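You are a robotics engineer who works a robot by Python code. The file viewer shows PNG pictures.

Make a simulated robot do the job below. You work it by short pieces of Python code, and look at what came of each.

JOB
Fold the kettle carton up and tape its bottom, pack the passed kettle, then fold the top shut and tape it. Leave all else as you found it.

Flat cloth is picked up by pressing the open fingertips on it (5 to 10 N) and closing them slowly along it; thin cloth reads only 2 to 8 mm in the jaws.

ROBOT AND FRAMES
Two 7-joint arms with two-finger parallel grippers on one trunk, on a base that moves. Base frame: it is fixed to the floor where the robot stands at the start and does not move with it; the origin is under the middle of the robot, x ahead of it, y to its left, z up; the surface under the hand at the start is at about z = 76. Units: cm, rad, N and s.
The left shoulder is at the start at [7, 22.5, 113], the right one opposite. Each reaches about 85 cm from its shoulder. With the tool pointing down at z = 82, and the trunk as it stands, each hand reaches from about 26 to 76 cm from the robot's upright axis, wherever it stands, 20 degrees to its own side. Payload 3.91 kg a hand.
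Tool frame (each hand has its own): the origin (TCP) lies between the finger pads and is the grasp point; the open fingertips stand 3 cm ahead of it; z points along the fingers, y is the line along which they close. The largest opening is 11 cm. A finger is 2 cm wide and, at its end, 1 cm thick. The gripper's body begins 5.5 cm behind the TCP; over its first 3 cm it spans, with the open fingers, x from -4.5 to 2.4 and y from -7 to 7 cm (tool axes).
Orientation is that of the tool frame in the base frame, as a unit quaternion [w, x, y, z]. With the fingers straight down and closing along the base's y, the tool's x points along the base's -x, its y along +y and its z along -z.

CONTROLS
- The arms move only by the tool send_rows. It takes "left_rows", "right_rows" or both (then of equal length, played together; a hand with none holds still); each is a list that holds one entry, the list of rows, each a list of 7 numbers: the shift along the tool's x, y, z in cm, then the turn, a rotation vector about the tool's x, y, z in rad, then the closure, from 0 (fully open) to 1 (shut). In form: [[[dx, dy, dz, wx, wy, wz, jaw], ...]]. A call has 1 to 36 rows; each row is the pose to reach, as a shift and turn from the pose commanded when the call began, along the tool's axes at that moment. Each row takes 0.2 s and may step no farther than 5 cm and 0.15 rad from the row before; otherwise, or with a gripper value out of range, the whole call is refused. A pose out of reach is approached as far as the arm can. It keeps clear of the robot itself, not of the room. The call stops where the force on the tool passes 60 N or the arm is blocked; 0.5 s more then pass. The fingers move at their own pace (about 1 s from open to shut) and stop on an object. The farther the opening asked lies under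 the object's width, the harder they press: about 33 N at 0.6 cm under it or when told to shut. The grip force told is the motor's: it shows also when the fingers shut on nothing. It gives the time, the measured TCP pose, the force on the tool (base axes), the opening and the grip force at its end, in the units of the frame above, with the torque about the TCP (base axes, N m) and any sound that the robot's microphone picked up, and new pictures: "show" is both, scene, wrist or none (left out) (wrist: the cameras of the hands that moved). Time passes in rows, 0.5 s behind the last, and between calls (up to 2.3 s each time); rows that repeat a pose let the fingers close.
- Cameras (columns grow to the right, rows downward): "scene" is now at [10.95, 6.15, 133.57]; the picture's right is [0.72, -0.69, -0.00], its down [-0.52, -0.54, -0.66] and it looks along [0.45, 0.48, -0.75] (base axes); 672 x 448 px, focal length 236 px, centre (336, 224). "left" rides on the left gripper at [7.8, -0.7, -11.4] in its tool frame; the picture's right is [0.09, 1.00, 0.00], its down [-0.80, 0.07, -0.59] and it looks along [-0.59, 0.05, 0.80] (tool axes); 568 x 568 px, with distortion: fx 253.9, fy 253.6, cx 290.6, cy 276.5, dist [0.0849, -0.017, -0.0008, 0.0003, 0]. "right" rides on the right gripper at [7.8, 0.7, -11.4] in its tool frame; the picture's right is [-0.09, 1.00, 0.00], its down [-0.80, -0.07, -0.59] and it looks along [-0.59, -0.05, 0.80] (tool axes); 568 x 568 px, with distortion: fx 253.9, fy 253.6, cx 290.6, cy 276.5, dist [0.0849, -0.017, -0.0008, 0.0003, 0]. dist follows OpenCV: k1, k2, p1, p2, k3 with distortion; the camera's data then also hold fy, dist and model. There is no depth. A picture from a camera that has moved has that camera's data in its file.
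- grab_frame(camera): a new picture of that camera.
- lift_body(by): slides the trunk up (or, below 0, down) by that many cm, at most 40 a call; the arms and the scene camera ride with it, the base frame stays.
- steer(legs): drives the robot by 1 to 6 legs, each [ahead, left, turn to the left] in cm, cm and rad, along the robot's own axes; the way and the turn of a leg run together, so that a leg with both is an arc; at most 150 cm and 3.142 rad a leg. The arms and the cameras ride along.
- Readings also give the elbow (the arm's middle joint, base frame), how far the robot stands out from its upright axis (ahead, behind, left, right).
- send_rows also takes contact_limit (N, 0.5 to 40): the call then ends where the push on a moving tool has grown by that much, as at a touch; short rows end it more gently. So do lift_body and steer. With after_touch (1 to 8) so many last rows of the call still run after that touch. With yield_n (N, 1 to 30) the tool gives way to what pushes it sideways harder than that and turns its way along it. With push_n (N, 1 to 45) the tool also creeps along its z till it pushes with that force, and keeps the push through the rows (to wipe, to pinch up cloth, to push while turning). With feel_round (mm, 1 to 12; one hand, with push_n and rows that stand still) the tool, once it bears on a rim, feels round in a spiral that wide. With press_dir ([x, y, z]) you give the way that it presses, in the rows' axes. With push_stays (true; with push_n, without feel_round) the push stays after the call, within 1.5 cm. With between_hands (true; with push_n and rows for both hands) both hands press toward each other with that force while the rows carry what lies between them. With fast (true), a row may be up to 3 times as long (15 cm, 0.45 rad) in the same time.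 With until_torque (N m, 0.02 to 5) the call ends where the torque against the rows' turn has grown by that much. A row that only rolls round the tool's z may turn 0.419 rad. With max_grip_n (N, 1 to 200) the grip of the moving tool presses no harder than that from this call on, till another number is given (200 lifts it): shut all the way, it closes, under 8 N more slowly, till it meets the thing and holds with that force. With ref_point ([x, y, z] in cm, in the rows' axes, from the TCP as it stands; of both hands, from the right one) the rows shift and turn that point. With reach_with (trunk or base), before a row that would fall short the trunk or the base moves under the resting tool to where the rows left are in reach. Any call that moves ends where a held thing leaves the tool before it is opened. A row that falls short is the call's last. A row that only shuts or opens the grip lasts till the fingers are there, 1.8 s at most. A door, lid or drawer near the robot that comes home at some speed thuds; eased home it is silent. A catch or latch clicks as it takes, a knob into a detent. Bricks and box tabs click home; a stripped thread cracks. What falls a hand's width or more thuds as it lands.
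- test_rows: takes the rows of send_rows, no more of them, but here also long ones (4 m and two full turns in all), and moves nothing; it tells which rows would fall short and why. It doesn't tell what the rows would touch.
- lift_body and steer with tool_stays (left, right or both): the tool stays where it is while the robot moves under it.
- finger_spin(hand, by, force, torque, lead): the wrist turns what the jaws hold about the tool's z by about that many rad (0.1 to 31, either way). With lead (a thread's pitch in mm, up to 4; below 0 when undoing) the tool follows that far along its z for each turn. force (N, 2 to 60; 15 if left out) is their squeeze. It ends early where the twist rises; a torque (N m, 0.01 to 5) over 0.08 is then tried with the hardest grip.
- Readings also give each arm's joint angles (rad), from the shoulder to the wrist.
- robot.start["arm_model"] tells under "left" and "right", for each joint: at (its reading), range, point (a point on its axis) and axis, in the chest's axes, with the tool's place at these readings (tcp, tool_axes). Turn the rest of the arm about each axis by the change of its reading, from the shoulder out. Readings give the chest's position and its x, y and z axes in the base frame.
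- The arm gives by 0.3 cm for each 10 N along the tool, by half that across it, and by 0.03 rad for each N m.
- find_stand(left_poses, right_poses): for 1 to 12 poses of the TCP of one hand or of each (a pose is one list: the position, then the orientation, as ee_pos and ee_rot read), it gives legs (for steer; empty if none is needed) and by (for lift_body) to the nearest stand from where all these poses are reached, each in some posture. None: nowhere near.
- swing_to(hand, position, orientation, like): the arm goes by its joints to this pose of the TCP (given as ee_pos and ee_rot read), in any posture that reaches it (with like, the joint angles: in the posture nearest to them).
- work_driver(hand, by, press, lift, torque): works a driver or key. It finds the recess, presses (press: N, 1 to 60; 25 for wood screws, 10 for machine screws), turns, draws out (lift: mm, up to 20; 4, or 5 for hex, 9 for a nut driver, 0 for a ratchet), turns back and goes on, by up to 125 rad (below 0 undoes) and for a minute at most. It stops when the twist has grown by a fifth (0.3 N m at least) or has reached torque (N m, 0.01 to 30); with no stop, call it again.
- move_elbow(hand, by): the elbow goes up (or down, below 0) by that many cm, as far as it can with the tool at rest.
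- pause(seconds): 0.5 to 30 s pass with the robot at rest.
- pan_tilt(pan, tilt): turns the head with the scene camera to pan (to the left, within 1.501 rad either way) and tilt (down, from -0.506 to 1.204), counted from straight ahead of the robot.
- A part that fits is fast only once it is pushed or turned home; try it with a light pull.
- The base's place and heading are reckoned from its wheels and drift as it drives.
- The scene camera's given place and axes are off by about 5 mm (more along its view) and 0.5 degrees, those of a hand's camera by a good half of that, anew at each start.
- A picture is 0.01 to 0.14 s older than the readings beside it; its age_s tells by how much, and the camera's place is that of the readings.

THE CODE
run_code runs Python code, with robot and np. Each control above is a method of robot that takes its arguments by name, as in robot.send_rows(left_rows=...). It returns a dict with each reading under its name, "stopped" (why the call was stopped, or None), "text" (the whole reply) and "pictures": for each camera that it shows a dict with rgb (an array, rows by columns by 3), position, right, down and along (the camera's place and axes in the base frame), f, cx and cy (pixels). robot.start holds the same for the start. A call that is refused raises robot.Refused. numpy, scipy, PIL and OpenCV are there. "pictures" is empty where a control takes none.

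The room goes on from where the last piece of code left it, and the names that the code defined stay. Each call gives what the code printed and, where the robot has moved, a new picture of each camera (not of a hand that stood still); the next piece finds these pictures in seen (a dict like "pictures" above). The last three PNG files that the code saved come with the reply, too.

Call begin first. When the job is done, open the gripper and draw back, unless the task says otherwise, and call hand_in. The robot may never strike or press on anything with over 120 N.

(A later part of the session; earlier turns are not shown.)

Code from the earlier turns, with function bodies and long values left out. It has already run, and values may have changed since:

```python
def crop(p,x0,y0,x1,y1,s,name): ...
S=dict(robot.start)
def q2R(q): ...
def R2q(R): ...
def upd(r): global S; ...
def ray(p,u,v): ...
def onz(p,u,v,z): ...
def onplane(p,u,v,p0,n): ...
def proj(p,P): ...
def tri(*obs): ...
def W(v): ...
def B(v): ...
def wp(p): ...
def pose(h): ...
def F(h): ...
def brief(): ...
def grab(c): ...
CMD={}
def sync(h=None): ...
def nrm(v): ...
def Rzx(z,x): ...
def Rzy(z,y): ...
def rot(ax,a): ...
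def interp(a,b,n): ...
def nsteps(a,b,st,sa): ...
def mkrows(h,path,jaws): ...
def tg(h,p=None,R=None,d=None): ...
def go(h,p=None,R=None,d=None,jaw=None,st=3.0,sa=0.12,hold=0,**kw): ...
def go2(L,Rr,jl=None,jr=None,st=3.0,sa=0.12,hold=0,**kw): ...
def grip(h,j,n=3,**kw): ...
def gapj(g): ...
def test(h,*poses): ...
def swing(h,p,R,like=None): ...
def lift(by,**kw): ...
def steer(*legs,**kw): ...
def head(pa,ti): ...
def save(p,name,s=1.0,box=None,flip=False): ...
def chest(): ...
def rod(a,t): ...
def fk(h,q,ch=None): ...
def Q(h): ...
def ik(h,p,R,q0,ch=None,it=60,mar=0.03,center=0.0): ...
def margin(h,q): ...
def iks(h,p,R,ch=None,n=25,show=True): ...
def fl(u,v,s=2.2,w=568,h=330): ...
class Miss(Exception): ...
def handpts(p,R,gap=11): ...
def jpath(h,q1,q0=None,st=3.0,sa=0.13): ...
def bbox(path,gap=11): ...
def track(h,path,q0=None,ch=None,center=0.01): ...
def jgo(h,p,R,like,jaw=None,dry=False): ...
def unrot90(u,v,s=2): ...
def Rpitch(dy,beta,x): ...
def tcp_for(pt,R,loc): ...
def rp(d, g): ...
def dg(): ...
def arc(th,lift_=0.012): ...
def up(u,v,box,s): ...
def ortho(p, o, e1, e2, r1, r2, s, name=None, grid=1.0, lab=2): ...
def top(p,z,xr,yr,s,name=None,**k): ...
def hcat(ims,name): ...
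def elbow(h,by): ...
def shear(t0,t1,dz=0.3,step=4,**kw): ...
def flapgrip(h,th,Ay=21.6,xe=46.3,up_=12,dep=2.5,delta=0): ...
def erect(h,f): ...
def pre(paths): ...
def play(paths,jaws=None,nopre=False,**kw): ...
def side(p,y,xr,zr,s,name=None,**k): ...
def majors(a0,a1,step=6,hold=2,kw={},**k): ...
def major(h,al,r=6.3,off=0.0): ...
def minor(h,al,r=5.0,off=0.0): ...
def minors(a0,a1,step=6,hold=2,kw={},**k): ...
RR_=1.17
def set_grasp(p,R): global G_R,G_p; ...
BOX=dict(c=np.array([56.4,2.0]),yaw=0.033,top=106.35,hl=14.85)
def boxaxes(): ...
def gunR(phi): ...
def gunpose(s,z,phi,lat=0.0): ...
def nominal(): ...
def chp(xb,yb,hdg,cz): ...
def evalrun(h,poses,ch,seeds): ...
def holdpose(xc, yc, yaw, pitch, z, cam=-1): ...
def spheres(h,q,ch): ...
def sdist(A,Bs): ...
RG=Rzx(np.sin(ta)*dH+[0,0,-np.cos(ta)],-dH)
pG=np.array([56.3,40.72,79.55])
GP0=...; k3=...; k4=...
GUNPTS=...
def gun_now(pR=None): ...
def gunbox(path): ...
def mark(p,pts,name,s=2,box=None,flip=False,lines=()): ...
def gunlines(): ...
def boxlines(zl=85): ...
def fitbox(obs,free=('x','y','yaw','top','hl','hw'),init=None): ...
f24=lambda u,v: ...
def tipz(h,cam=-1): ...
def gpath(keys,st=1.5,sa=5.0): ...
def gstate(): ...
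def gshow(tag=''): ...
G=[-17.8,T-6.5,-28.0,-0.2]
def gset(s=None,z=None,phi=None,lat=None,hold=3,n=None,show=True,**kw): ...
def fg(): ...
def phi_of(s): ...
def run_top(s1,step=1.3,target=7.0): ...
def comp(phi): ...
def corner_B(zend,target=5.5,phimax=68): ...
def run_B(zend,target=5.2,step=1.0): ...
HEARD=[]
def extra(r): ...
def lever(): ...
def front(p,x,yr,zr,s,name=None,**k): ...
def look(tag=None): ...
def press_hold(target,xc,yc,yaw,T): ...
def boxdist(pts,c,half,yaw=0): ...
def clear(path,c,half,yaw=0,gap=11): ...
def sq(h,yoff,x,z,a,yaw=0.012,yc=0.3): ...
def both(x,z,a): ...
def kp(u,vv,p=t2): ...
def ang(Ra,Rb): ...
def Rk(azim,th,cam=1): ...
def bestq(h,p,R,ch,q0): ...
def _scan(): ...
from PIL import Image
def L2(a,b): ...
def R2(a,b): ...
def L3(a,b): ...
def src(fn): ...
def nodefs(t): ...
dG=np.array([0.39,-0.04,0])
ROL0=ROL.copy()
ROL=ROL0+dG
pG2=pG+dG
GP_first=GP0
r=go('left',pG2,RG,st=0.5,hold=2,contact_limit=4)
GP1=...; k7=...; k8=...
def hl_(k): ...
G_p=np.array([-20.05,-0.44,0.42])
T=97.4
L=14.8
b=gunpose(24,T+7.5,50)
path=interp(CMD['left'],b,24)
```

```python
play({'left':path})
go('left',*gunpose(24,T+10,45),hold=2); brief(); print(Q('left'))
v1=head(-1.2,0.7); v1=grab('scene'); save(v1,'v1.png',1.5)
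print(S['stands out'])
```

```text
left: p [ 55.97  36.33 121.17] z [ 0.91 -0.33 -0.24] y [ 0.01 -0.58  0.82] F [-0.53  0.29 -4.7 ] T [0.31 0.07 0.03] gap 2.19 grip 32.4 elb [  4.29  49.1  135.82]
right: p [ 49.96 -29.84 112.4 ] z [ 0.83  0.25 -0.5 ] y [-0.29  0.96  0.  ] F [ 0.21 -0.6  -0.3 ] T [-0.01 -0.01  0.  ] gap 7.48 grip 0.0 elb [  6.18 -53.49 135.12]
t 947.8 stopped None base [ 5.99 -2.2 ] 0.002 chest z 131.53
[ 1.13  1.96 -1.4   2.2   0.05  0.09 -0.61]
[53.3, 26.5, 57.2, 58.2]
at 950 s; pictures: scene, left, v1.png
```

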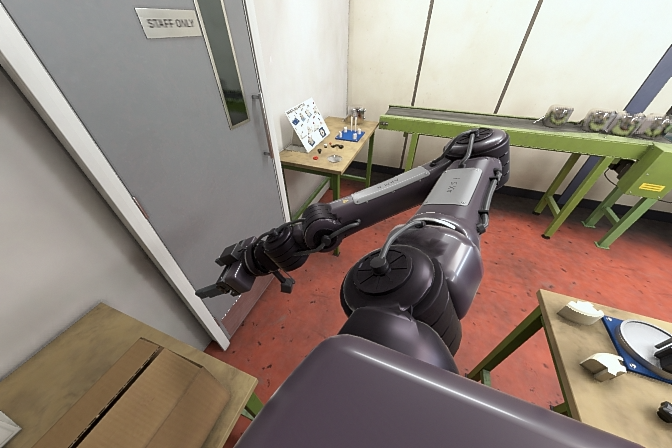

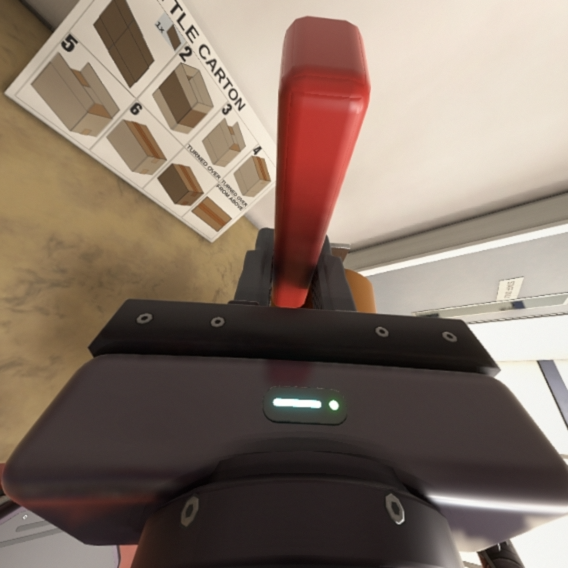

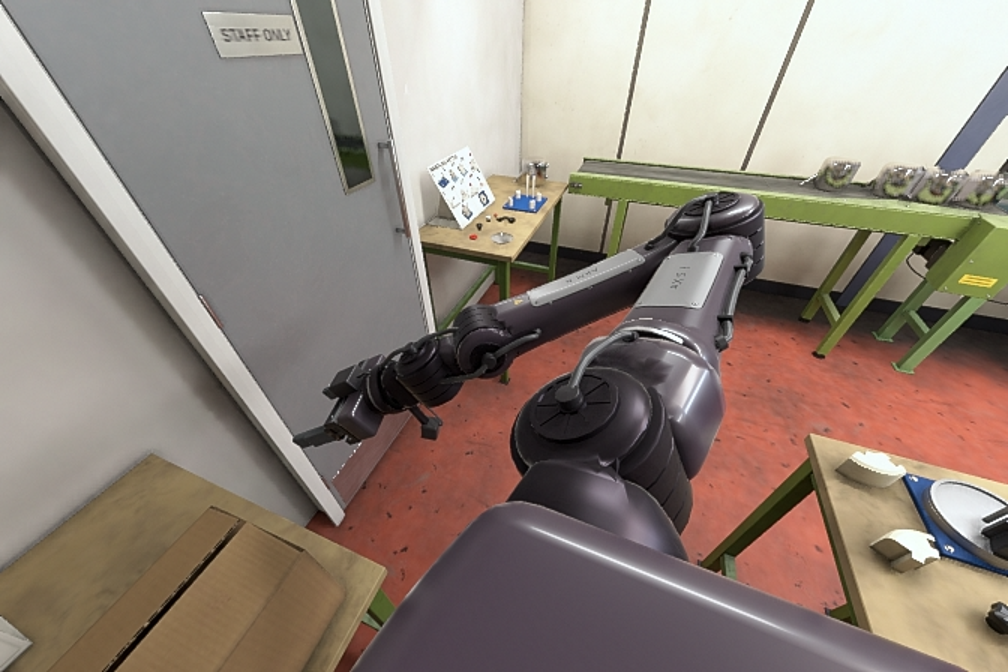

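```python
for uv in [(807,436),(830,540),(872,668),(1005,488)]: print(np.round(onz(v1,uv[0]/1.5,uv[1]/1.5,76),1))
print(np.round(onz(v1,730/1.5,578/1.5,0),1))
```

```text
[-38.1 -87.   76. ]
[-36.5 -60.2  76. ]
[-37.3 -40.2  76. ]
[-76.3 -87.5  76. ]
[-48.3 -80.5   0. ]
at 950 s; pictures: none, as the robot has not moved
```

```python
steer([-9.05,-19.05,-0.002])
sync()
go('left',*gunpose(-6,T+11.75,10),st=2.5,hold=1); print(Q('left'))
go('right',[53,-37.5,T+6.75],Rzx([0.25,1,-0.5],[0,0,-1]),hold=2); print(Q('right'))
brief()
s=head(0.25,0.75); s=grab('scene')
r17=grab('right')
mark(r17,[],'a.png',2.4,(0,0,568,330),True,boxlines(76))
mark(s,[],'b.png',4,(220,130,450,340),False,gunlines()+boxlines(76))
```

```text
[ 1.52  0.98 -1.11  2.06 -1.12 -0.7  -0.55]
[ 1.15  1.08 -1.42  1.58 -0.54  0.63  0.9 ]
left: p [ 56.92  -3.94 128.8 ] z [ 0.91 -0.13 -0.4 ] y [ 0.02 -0.94  0.34] F [-0.5   0.07 -4.4 ] T [ 0.18  0.01 -0.01] gap 2.19 grip 32.6 elb [ 22.15  25.56 130.51]
right: p [ 53.01 -37.4  104.07] z [ 0.22  0.87 -0.44] y [-0.97  0.24 -0.  ] F [0.08 1.14 0.8 ] T [ 0.03 -0.02 -0.03] gap 7.48 grip 0.1 elb [ 18.69 -68.82 124.27]
t 959.2 stopped None base [ -3.02 -20.94] -0.001 chest z 130.31
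at 961 s; pictures: scene, right, left, a.png, b.png
```

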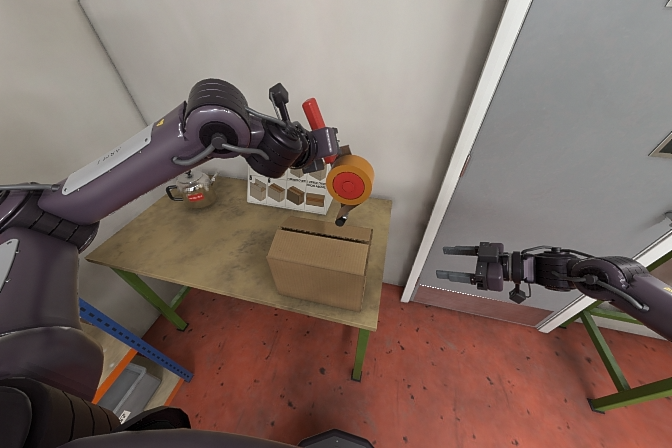

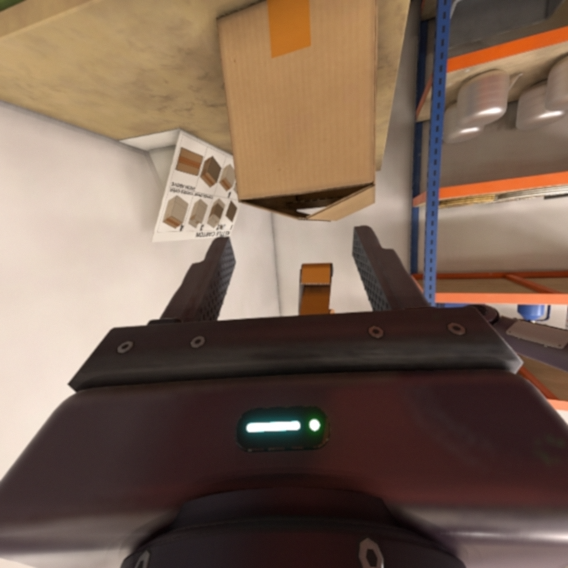

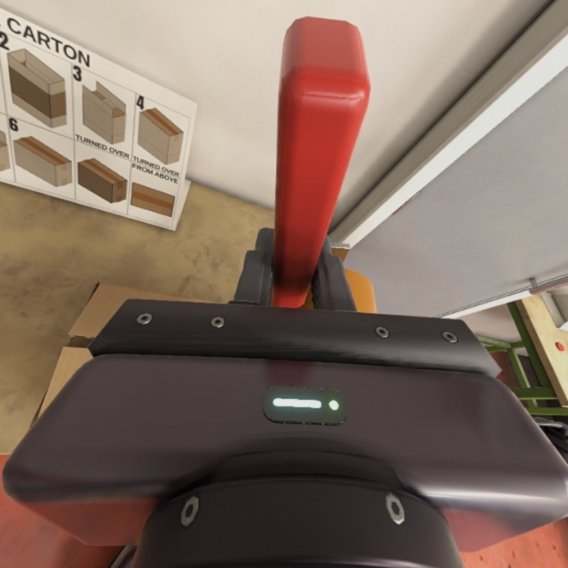

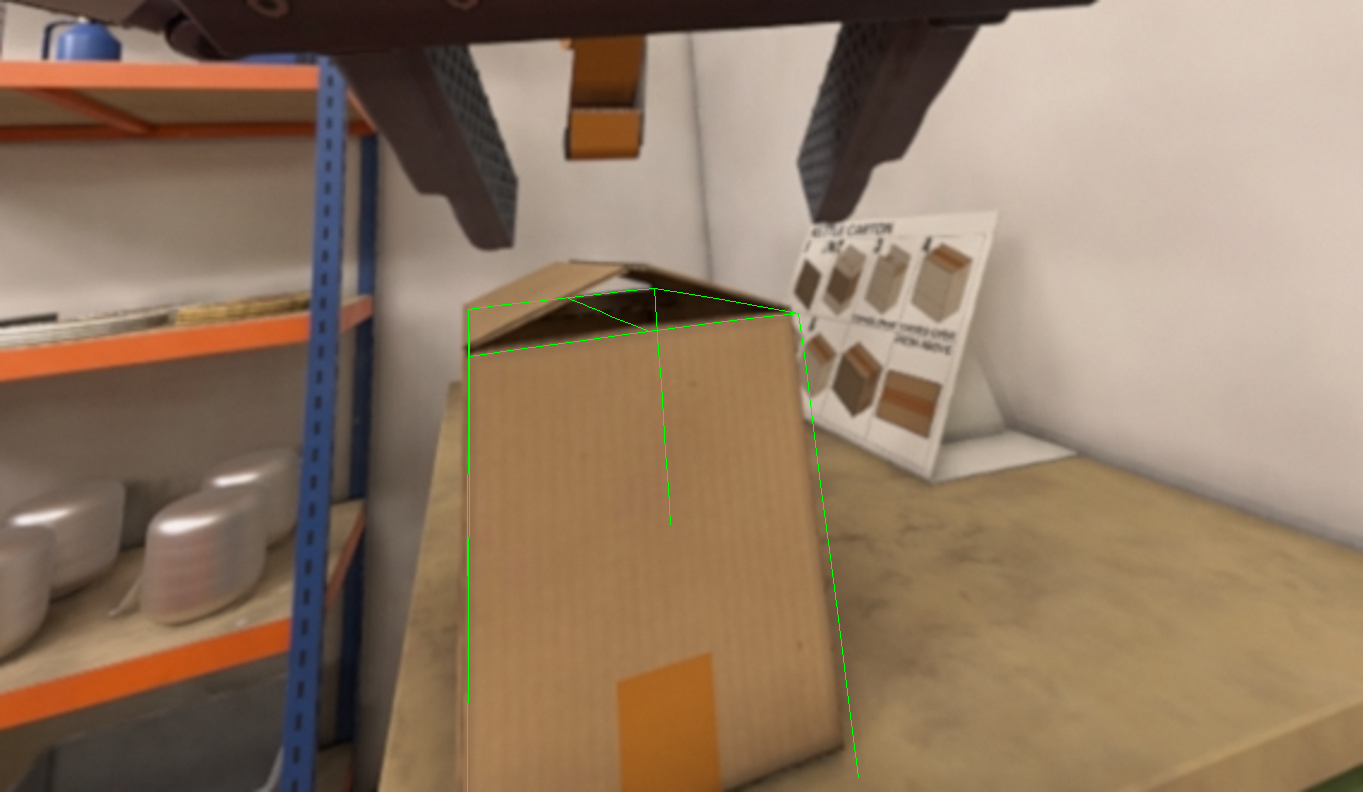

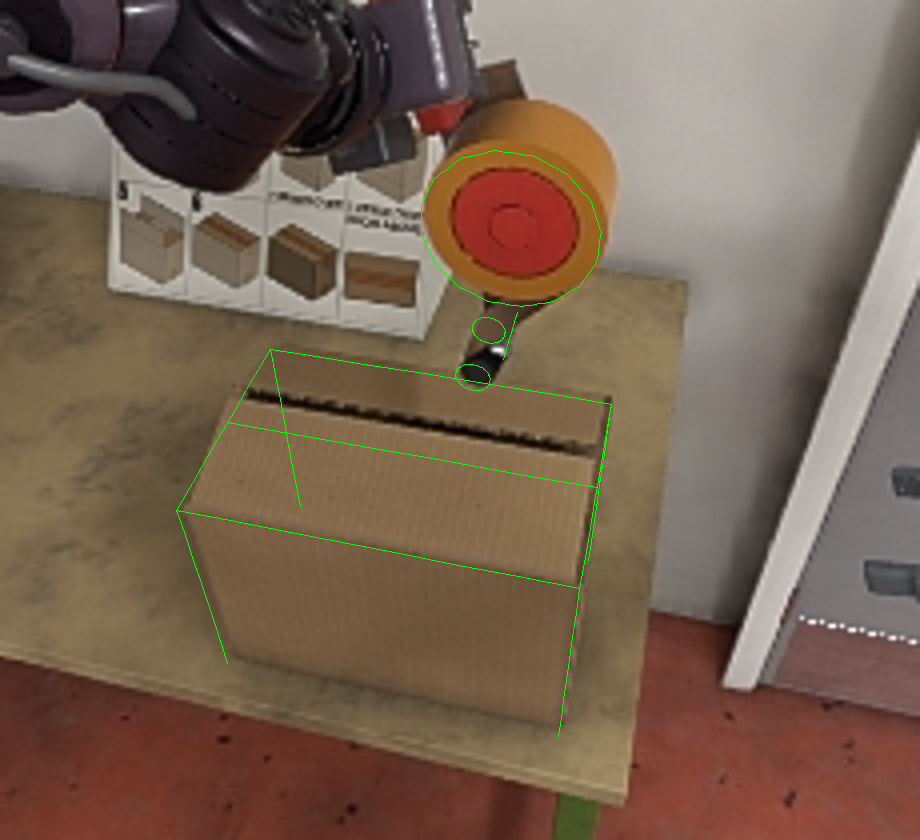

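```python
lift(2.0)
go('left',*gunpose(-6,T+11.75,10),st=2.5)
go('right',[39,-29.5,T+5.75],Rzx([1,0.7,-0.6],[0,0,-1]))
go('right',[39,-6.5,T+3.75],Rzx([1,0.15,-0.7],[0,0,-1]),hold=2); print(Q('right'))
r18=grab('right')
mark(r18,[],'a.png',2.4,(0,0,568,330),True,boxlines(76))
```

```text
[ 1.06 -0.07 -2.04  1.68  1.32 -1.63  0.66]
at 968 s; pictures: scene, right, a.png
```

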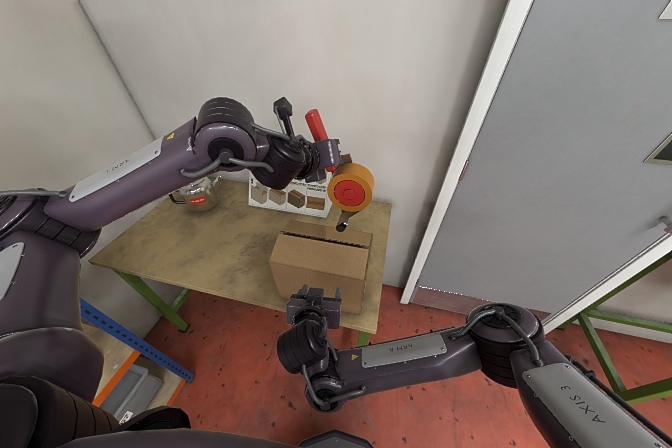

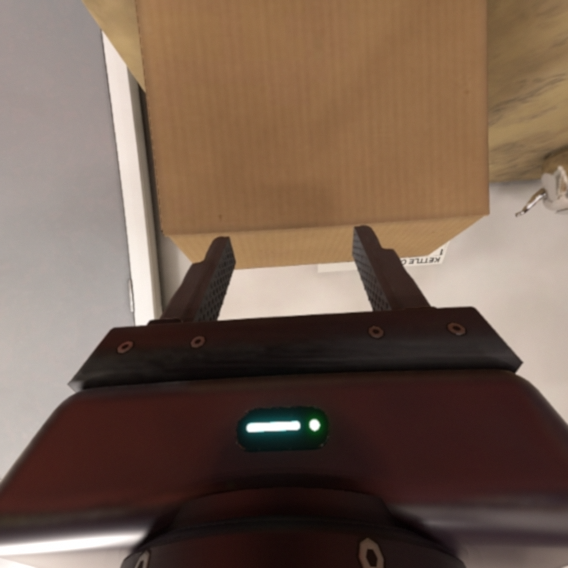

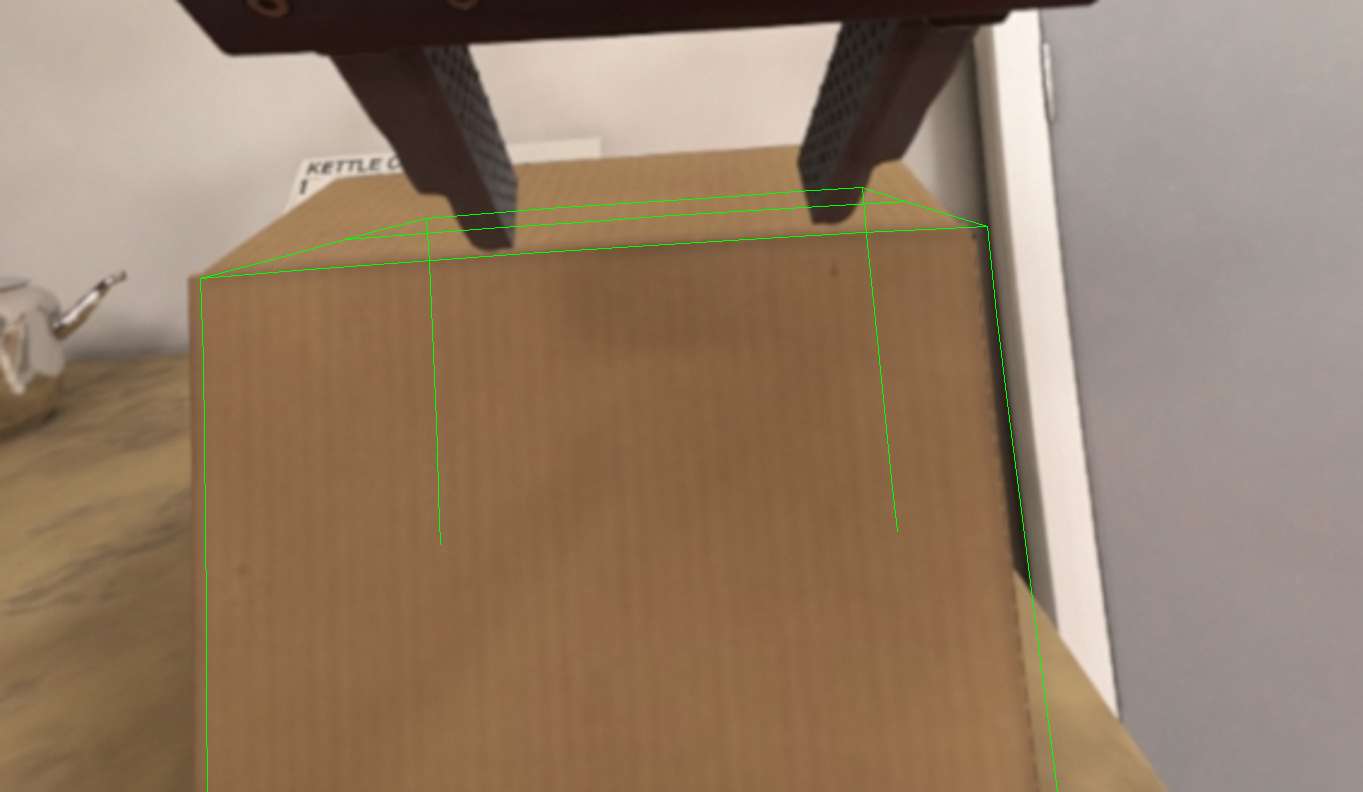

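```python
f24=lambda u,v:fl(u,v,2.4)
obs=[(r18,(1,-1,0),f24(189,276)),(r18,(-1,-1,0),f24(977,226)),(r17,(-1,-1,0),f24(466,349)),(r17,(-1,1,0),f24(791,310)),(r17,(1,-1,0),f24(463,305)),(r17,(-1,1,-21.4),f24(843,747))]
Pb=fitbox(obs); Pb=fitbox(obs,('x','y','yaw','top'),dict(hl=14.7))
hp=holdpose(57.3,-1.2,0.6,0.42,T+6.5)
go('right',[43,-10.5,T+7.5],hp[1]); print(Q('right')); go('right',*hp,hold=2); brief(); print(Q('right'))
```

```text
{'x': 56.916, 'y': -1.738, 'yaw': 0.049, 'top': 97.667, 'hl': 14.322, 'hw': 9.213} [-0.   -0.26  1.89  2.28 -0.05 -0.07  0.33  1.38  2.61 -1.21 -1.27 -2.75]
{'x': 57.071, 'y': -1.583, 'yaw': 0.038, 'top': 97.697} [ 2.48  0.69  1.18  2.99 -1.64  0.27  0.14  1.32  0.36 -0.6  -1.77 -4.94]
[ 0.64  0.48 -1.43  2.02  0.4  -0.9   0.68]
left: p [ 56.88  -4.01 128.97] z [ 0.91 -0.12 -0.39] y [ 0.02 -0.94  0.34] F [1.69 1.21 0.4 ] T [ 0.29 -0.4   0.05] gap 2.19 grip 33.3 elb [ 21.83  25.58 131.49]
right: p [ 55.29  -2.54 105.83] z [ 0.75  0.52 -0.41] y [-0.57  0.82  0.01] F [-1.9  -0.29 -4.3 ] T [ 0.27  0.   -0.14] gap 7.48 grip 0.1 elb [ 25.37 -45.26 111.2 ]
t 971.3 stopped None base [ -3.02 -20.94] -0.001 chest z 132.28
[ 0.75  0.12 -1.21  1.5   0.05 -0.77  0.82]
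at 971 s; pictures: scene, right
```

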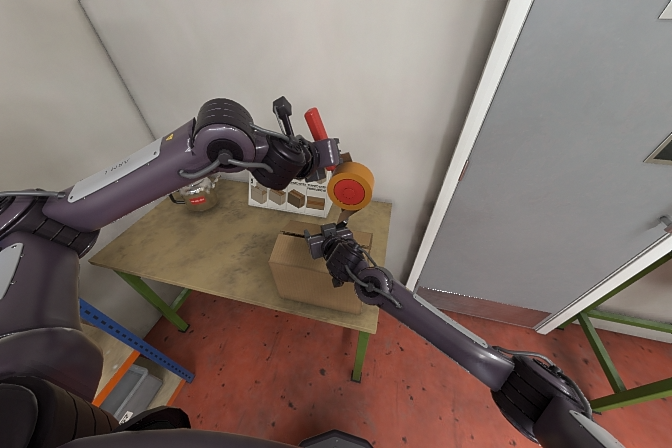

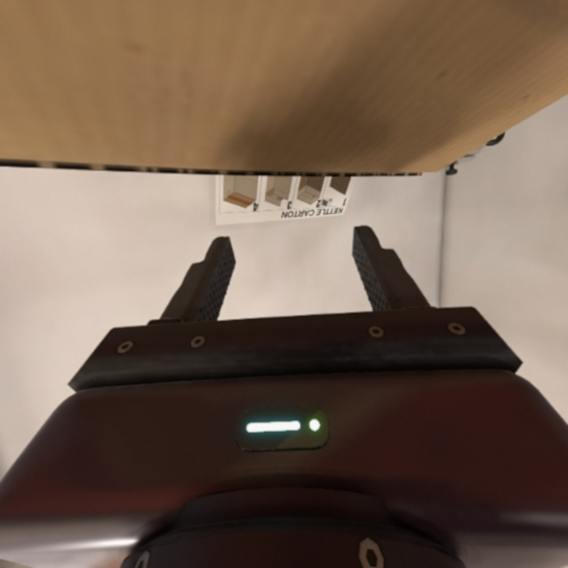

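```python
HEARD.clear()
s=grab('scene'); mark(s,[],'a.png',6,(290,160,400,290),False,[])
go('right',d=[0,0,-1.0],st=0.3,hold=3); print(F('left'),F('right'))
go('left',d=[0,0,3.0],st=0.5,hold=3); print(F('left'),F('right'),HEARD)
s=grab('scene'); mark(s,[],'b.png',6,(290,160,400,290),False,gunlines())
k9=grab('left'); print(hl_(k9))
```

```text
[ 0.13  0.06 -4.8 ] [-0.39 -0.82 -0.1 ]
[-0.35 -0.41 -3.6 ] [-0.6  0.1 -0.1] []
(np.float64(340.1776507509527), np.float64(99.14918179780318))
at 976 s; pictures: scene, right, left, a.png, b.png
```

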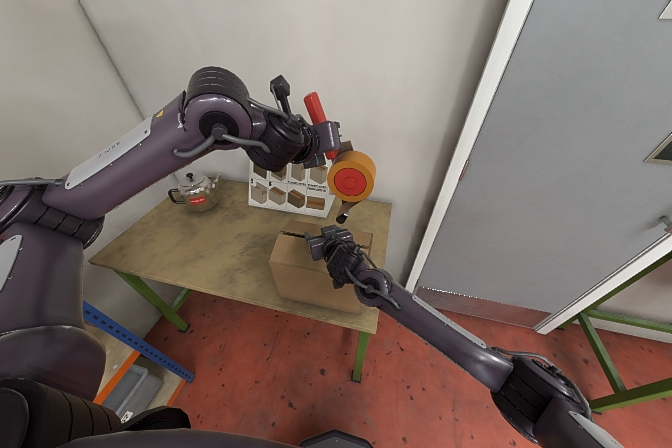

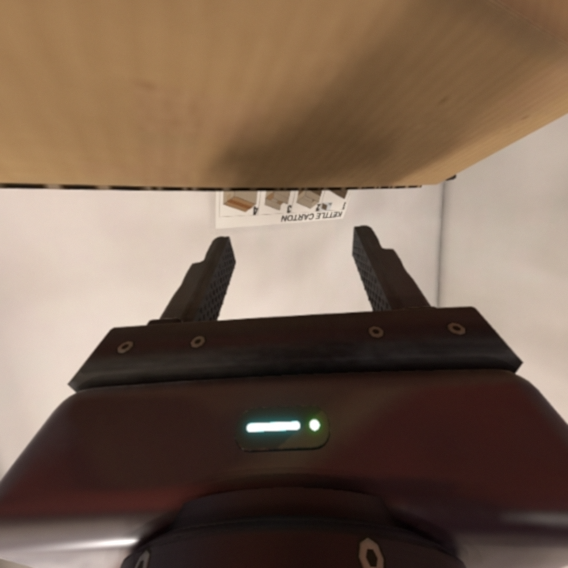

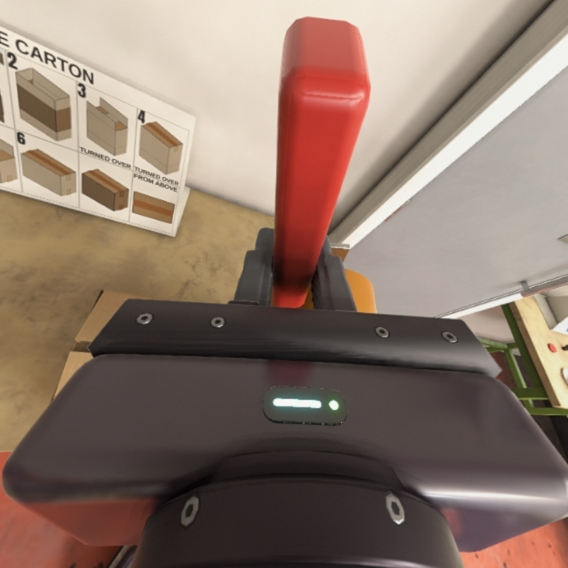

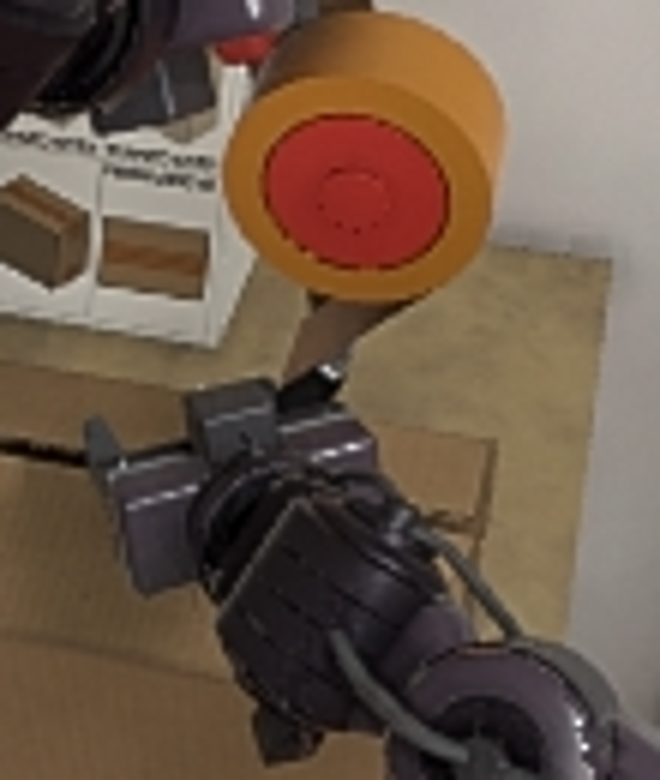

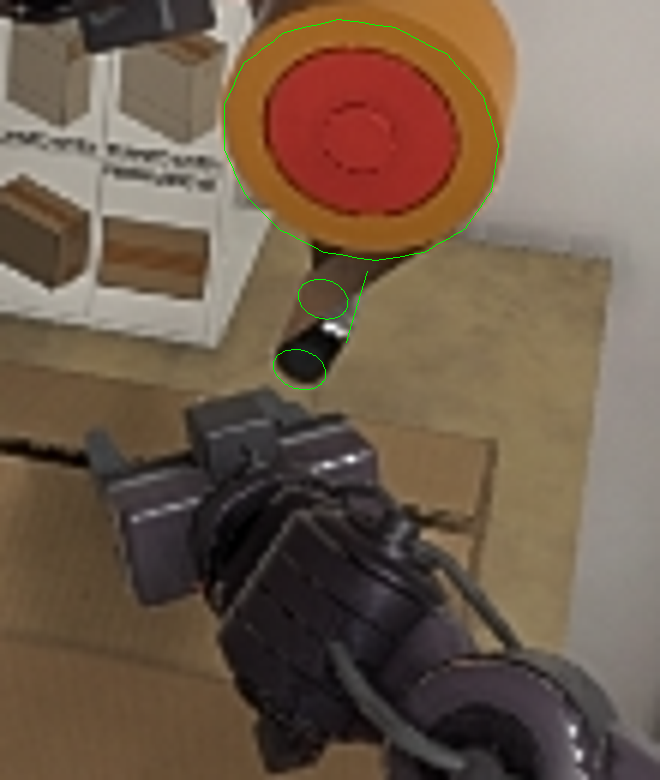

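```python
BOX.update(c=np.array([57.2,-1.65]),yaw=0.028,top=97.4,hl=14.8); T=97.4
r=go('right',*holdpose(57.2,-1.05,0.6,0.42,T+0.65),st=0.4,hold=3,contact_limit=14); print(tipz('right'),F('right'))
for i in range(10):
    go('right',d=[0,0,-0.15],hold=3); print(tipz('right'),F('right'),W(S['right_torque']))
    if F('right')[2]>13: break
s=grab('scene'); mark(s,[],'b.png',4,(220,150,450,340),False,[])
appr=[(-6,T+14.75,10),(-12,T+7,-8),(-L-3,T+2.75,-20),(-L-3,T-6.5,-28)]
P1=gpath(appr,st=2.5)
test('left',*P1)
test('left',*(P1[::2]+gpath([(-L-3,T-6.5,-28),(-L-RR_,T-6.5,-28),(-L-RR_,T,-25),(-L,T+RR_,-12),(-9,T+RR_,-5)],st=2)))
hpts=handpts(*pose('right'),7.5)
print(min(np.min(np.linalg.norm((gun_now(x_)[0]+GUNPTS@gun_now(x_)[1].T)[:,None]-np.array(hpts)[None],axis=2)) for x_ in P1))
```

```text
[98.33, 98.38] [0.36 0.72 5.7 ]
[98.34, 98.39] [-0.53  0.29  5.  ] [ 0.08 -0.07  0.02]
[98.12, 98.17] [-0.02  0.85  4.6 ] [ 0.04 -0.12  0.  ]
[97.93, 97.98] [-0.47  0.17  5.4 ] [ 0.06 -0.13  0.01]
[97.8, 97.86] [-0.13 -0.06  6.2 ] [ 0.04 -0.1   0.  ]
[97.52, 97.58] [ 0.73 -0.04  5.7 ] [ 0.08 -0.13  0.02]
[97.41, 97.45] [0.23 0.66 7.  ] [ 0.09 -0.1  -0.02]
[97.39, 97.43] [0.13 0.38 6.2 ] [ 0.06 -0.16 -0.01]
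[97.4, 97.39] [-0.28  0.1   8.  ] [ 0.03 -0.15  0.04]
[97.44, 97.45] [-0.09  0.03 10.2 ] [ 0.1  -0.22  0.01]
[97.42, 97.45] [-0.54 -0.34 12.5 ] [ 0.12 -0.29 -0.01]
every row is in reach
every row is in reach
0.9623071517004034
at 988 s; pictures: scene, right, b.png
```

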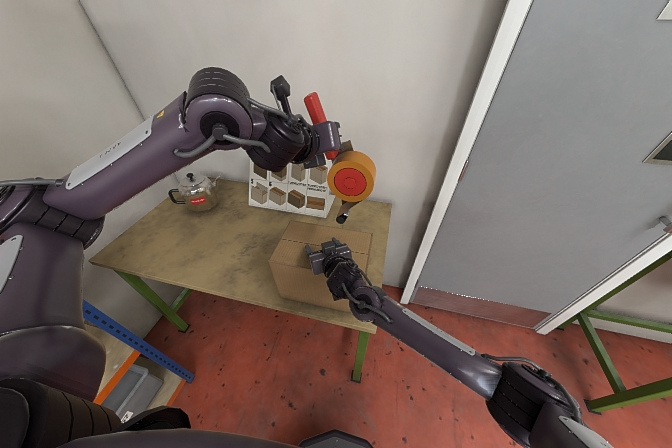

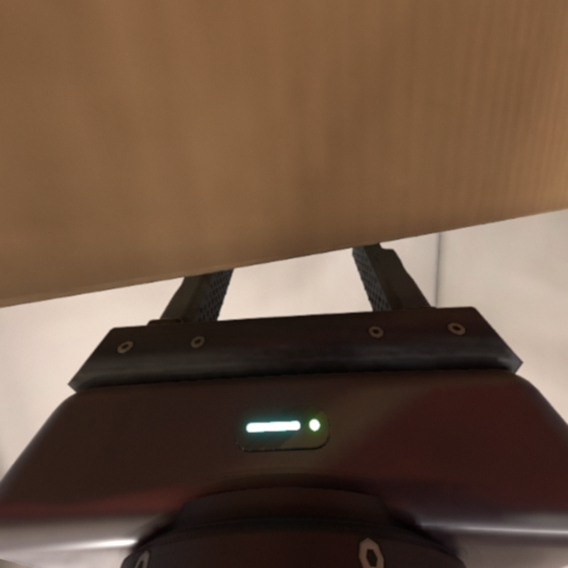

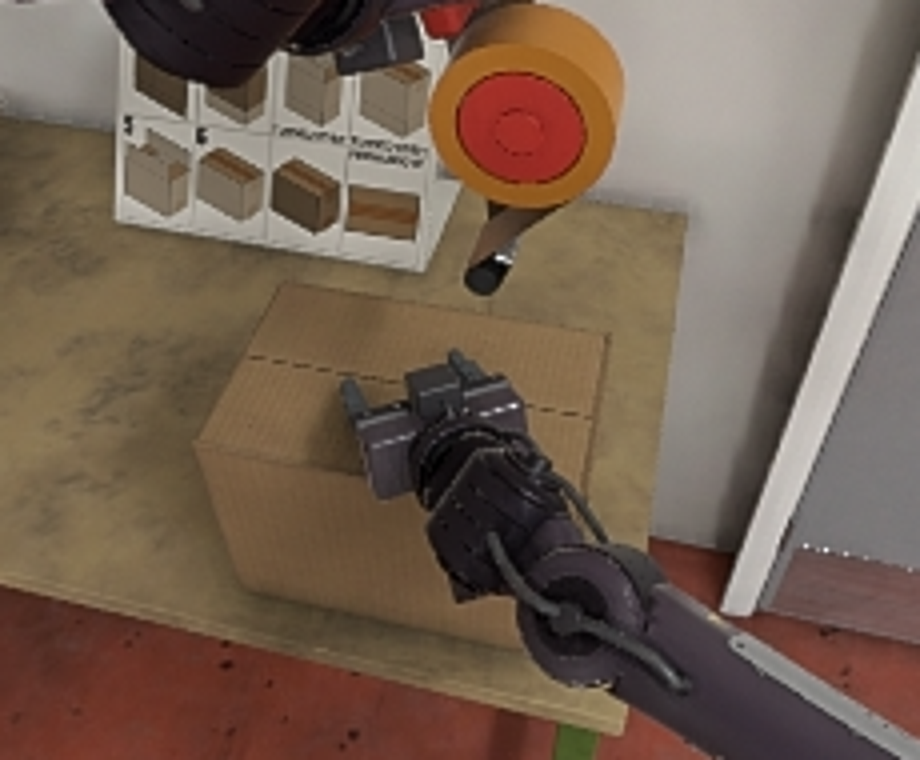

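```python
def gd(x_): return round(float(np.min(np.linalg.norm((gun_now(x_)[0]+GUNPTS@gun_now(x_)[1].T)[:,None]-np.array(hpts)[None],axis=2))),1)
print([gd(x_) for x_ in P1])
appr=[(-6,T+14.75,10),(-14,T+13,-6),(-L-4,T+9,-16),(-L-4,T+1,-23),(-L-3,T-6.5,-28)]
P1=gpath(appr,st=1.5,sa=4); print([gd(x_) for x_ in P1])
print([gd(gunpose(*k_)) for k_ in [(-16,T-6.5,-28),(-16,T-2,-28),(-15.55,T+.25,-24),(-13.7,T+1.1,-16),(-11.8,T+1.1,-10)]])
test('left',*P1)
```

```text
[3.2, 1.0, 1.0, 2.6, 3.7, 4.5, 5.9, 6.4, 7.5, 8.9, 10.3]
[4.5, 3.6, 3.1, 3.2, 3.5, 3.9, 4.0, 4.4, 5.1, 5.9, 6.9, 7.3, 7.3, 7.1, 6.9, 6.9, 7.1, 7.4, 7.8, 8.4, 9.1, 9.8, 10.3]
[8.9, 6.2, 4.8, 2.8, 1.1]
every row is in reach
at 988 s; pictures: scene
```

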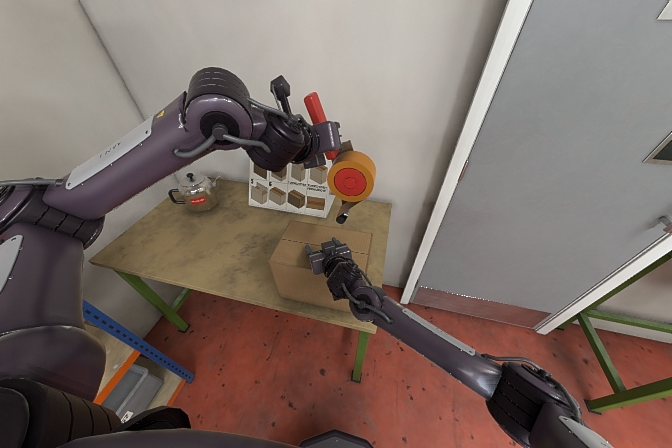

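```python
HEARD.clear()
play({'left':P1+[P1[-1]]*3}); gshow(); print(Q('left'),Q('right'))
G[:]=[-17.8,T-6.5,-28.0,float(-np.clip(gstate()[3],-0.3,0.3))]
gset(s=-16.8)
for i in range(12):
    gset(s=G[0]+0.2,hold=4)
    if fg()[0]<-4.5: break
print(HEARD)
s=grab('scene'); mark(s,[],'b.png',6,(320,220,450,330),False,[])
```

```text
s,z,phi,lat [-17.6   91.01 -28.04  -0.15] Fgun(t,z,h) [-0.37 -0.    0.4 ] Fhold [-0.35 12.    0.08] gap 2.19
[ 1.74 -0.27 -2.09  1.29 -1.32 -0.83 -0.08] [ 0.72  0.1  -1.31  1.35  0.18 -0.62  0.79]
cmd [-16.8   90.9  -28.     0.15] s,z,phi,lat [-16.86  90.86 -28.01   0.04] Fgun(t,z,h) [-0.14  0.2  -0.48] Fhold [-0.11 12.9   0.28] gap 2.19
cmd [-16.6   90.9  -28.     0.15] s,z,phi,lat [-16.54  90.88 -28.01  -0.01] Fgun(t,z,h) [ 0.46 -0.2   1.03] Fhold [-0.32 12.3   0.84] gap 2.19
cmd [-16.4   90.9  -28.     0.15] s,z,phi,lat [-16.48  90.84 -27.85   0.13] Fgun(t,z,h) [-0.97  0.3  -0.26] Fhold [ 0.35 12.1   1.31] gap 2.19
cmd [-16.2   90.9  -28.     0.15] s,z,phi,lat [-16.48  90.7  -27.45   0.02] Fgun(t,z,h) [-1.48  0.7  -0.89] Fhold [-0.01 12.1   0.32] gap 2.19
cmd [-16.    90.9  -28.     0.15] s,z,phi,lat [-16.55  90.83 -26.96  -0.04] Fgun(t,z,h) [-3.27  0.6  -0.39] Fhold [-0.31 12.3   0.52] gap 2.19
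  >> heard: rip
cmd [-15.8   90.9  -28.     0.15] s,z,phi,lat [-16.53  90.56 -26.6   -0.  ] Fgun(t,z,h) [-4.34  1.2  -0.69] Fhold [ 0.83 12.8  -0.22] gap 2.19
cmd [-15.6   90.9  -28.     0.15] s,z,phi,lat [-16.31  90.58 -26.39   0.03] Fgun(t,z,h) [-5.54  0.8  -0.08] Fhold [-0.16 11.8  -0.7 ] gap 2.19
['heard: rip']
at 1002 s; pictures: scene, left, b.png
```

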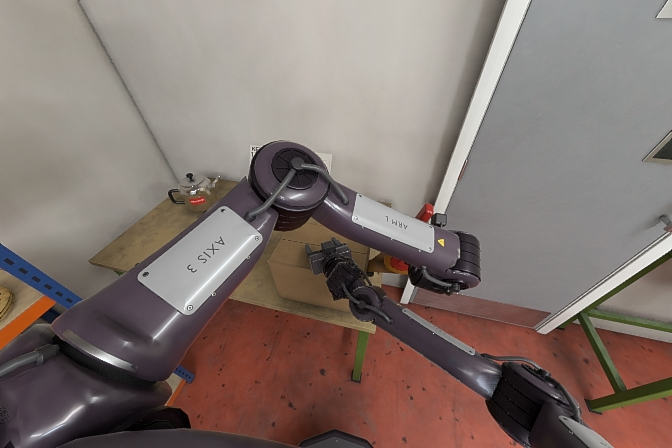

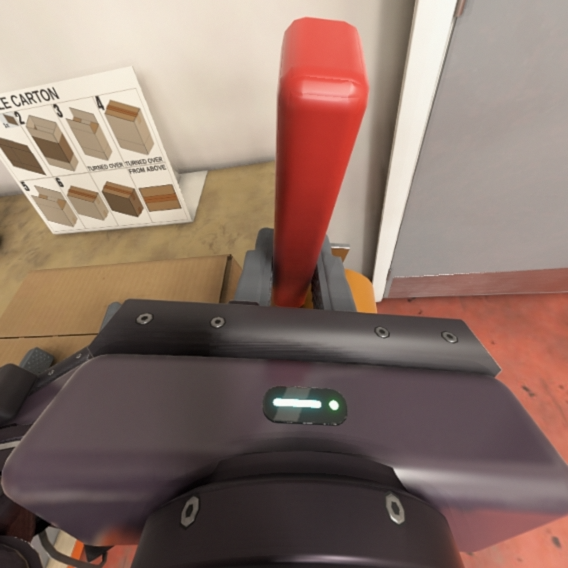

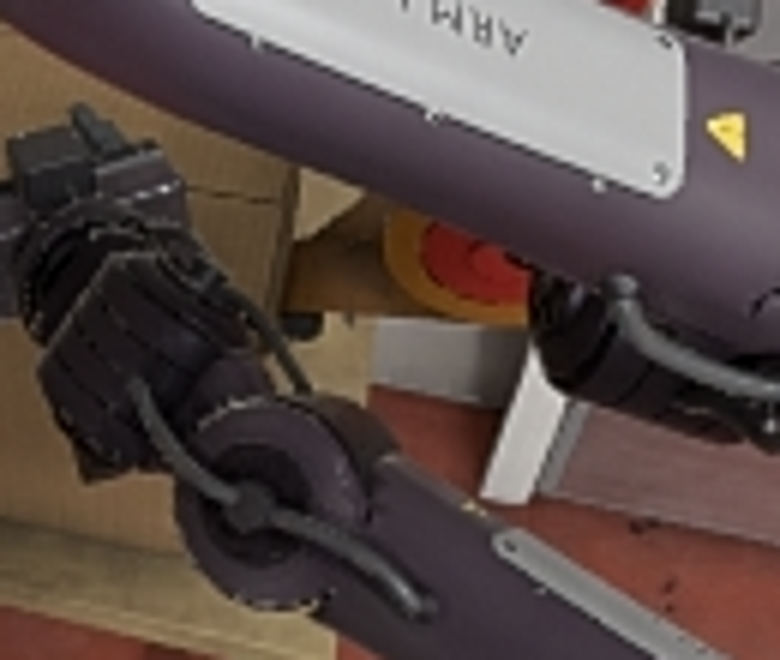

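```python
ok=True
for dz_ in (-5.05,-3.55,-2.05,-0.85):
    gset(s=float(G[0]+np.clip((fg()[0]+5.2)*0.08,-0.12,0.12)),z=T+dz_,hold=3)
    if abs(fg()[0])>9 or abs(fg()[1])>9: ok=False; break
ds_=G[0]+15.8; print('ds',ds_)
if ok:
    for s_,dz_,ph in ((-15.75,-.25,-26),(-15.55,.25,-24),(-15.3,.65,-22),(-14.9,.9,-20),(-14.4,1.05,-18),(-13.7,1.1,-16)):
        gset(s=s_+ds_,z=T+dz_,phi=ph,hold=3)
        if np.linalg.norm(fg())>11: break
s=grab('scene'); mark(s,[],'b.png',6,(310,200,450,310),False,[])
```

```text
cmd [-15.63  92.35 -28.     0.15] s,z,phi,lat [-16.38  91.99 -26.44  -0.02] Fgun(t,z,h) [-4.28 -0.6  -0.57] Fhold [ 0.52 11.5   0.31] gap 2.19
cmd [-15.55  93.85 -28.     0.15] s,z,phi,lat [-16.36  93.42 -26.2    0.04] Fgun(t,z,h) [-4.45 -0.5  -0.41] Fhold [ 1.02 12.6  -0.15] gap 2.19
  >> heard: rip
cmd [-15.49  95.35 -28.     0.15] s,z,phi,lat [-16.44  94.94 -25.98  -0.08] Fgun(t,z,h) [-5.26 -0.5   0.03] Fhold [ 0.42 12.4  -0.27] gap 2.19
  >> heard: rip
cmd [-15.5   96.55 -28.     0.15] s,z,phi,lat [-16.31  96.22 -26.17  -0.09] Fgun(t,z,h) [-4.61  0.4  -0.26] Fhold [-0.26 11.7   0.12] gap 2.19
ds 0.30268818203804493
cmd [-15.45  97.15 -26.     0.15] s,z,phi,lat [-16.33  96.81 -24.4    0.02] Fgun(t,z,h) [-5.   -0.4  -0.09] Fhold [ 0.12 11.4   0.8 ] gap 2.19
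cmd [-15.25  97.65 -24.     0.15] s,z,phi,lat [-16.13  97.51 -22.5    0.12] Fgun(t,z,h) [-6.31  3.3   0.27] Fhold [ 0.09 11.9   0.04] gap 2.19
  >> heard: rip
cmd [-15.    98.05 -22.     0.15] s,z,phi,lat [-15.36  98.08 -21.3    0.09] Fgun(t,z,h) [-3.95  4.7   1.38] Fhold [-1.   11.4   0.37] gap 2.19
cmd [-14.6   98.3  -20.     0.15] s,z,phi,lat [-15.23  98.23 -18.6    0.14] Fgun(t,z,h) [-4.68  4.5  -0.08] Fhold [ 0.52 11.8  -1.09] gap 2.19
cmd [-14.1   98.45 -18.     0.15] s,z,phi,lat [-13.7   98.56 -18.96   0.12] Fgun(t,z,h) [-0.08  4.3  -0.35] Fhold [-0.57 11.7   0.1 ] gap 2.2
cmd [-13.4   98.5  -16.     0.15] s,z,phi,lat [-13.01  98.59 -16.79   0.18] Fgun(t,z,h) [-0.35  5.8  -0.77] Fhold [ 0.29 11.8  -0.21] gap 2.2
at 1014 s; pictures: scene, left, b.png
```

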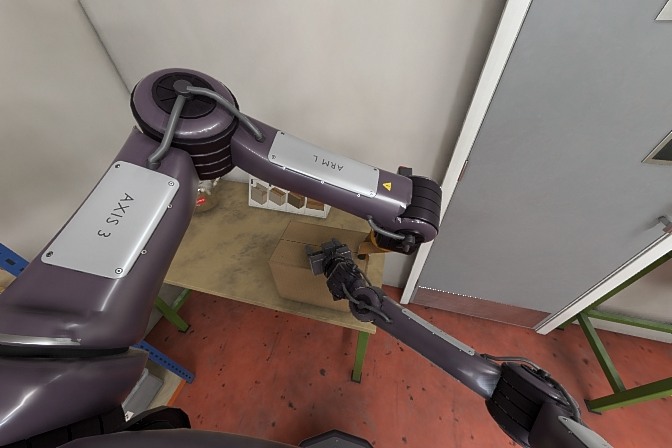

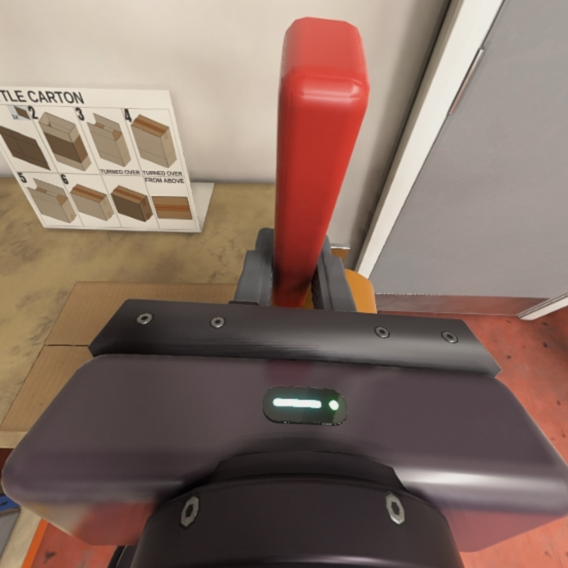

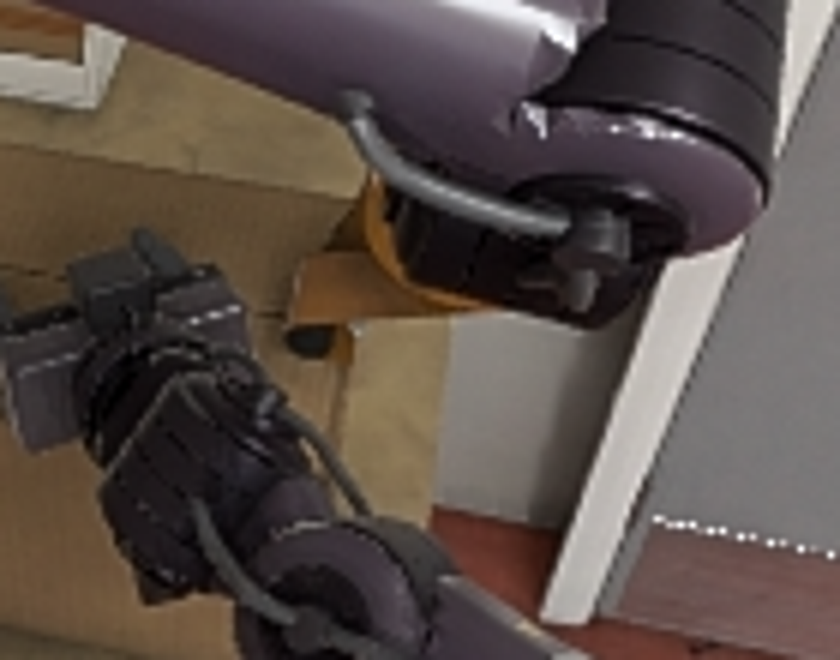

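```python
gset(s=-12.6,z=T+1.03,phi=-13); gset(s=-11.8,z=T+1.0,phi=-10)
for i in range(3):
    go('right',d=[0,0,0.3],hold=3); print(tipz('right'),F('right')); gshow()
go('right',d=[0,0,1.5],st=0.5,hold=3); print(tipz('right'),F('right')); gshow()
s=grab('scene'); mark(s,[],'a.png',5,(250,190,450,330),False,[])
go('right',*holdpose(50.95,-4.0,0.55,0.42,T+2.05),st=1.5)
press_hold(11,50.65,-6.0,0.2,T)
gshow(); print(Q('right'))
keys=[G[:3],(-5,T+1.1,2),(5,T+1.1,22),(L,T+1.1,45),(L+1.2,T-.25,66),(L+1.2,T-7,68),(L+1.2,T-7,20)]
PP=gpath(keys,st=2.5,sa=8); print(len(PP)); test('left',*PP)
s=grab('scene'); mark(s,[],'b.png',5,(250,190,450,330),False,[])
```

```text
>> heard: rip
cmd [-12.6   98.43 -13.     0.15] s,z,phi,lat [-12.28  98.61 -13.68   0.12] Fgun(t,z,h) [-1.26  8.5  -0.05] Fhold [-0.69 12.4  -0.16] gap 2.2
cmd [-11.8   98.4  -10.     0.15] s,z,phi,lat [-11.5   98.77 -10.65  -0.03] Fgun(t,z,h) [-0.91  8.1  -0.13] Fhold [ 0.22 11.9  -0.02] gap 2.2
[97.46, 97.48] [ 0.09 -0.03  7.6 ]
 s,z,phi,lat [-11.47  98.77 -10.68   0.05] Fgun(t,z,h) [-0.96  8.4   0.27] Fhold [-0.04  7.6   0.09] gap 2.2
[97.4, 97.38] [ 0.28 -0.1   3.3 ]
 s,z,phi,lat [-11.45  98.77 -10.75   0.01] Fgun(t,z,h) [-0.91  8.4  -0.99] Fhold [-0.11  3.3   0.28] gap 2.2
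[97.49, 97.48] [ 1.13 -0.4   0.2 ]
 s,z,phi,lat [-11.45  98.77 -10.7   -0.01] Fgun(t,z,h) [-0.73  9.5  -0.06] Fhold [-0.43  0.2   1.12] gap 2.2
[98.93, 98.92] [-0.25 -0.12 -0.2 ]
 s,z,phi,lat [-11.4   98.58 -10.75   0.2 ] Fgun(t,z,h) [-1.03  9.3  -0.39] Fhold [-0.12 -0.2  -0.26] gap 2.2
hold [97.39, 97.42] [ 0.83  0.24 11.4 ]
 s,z,phi,lat [-11.39  98.57 -10.78   0.21] Fgun(t,z,h) [-0.67  8.5   0.07] Fhold [ 0.22 11.4   0.83] gap 2.2
[ 0.75  0.04 -1.68  1.47  0.98 -1.05  0.61]
23
every row is in reach
at 1029 s; pictures: scene, right, left, a.png, b.png
```

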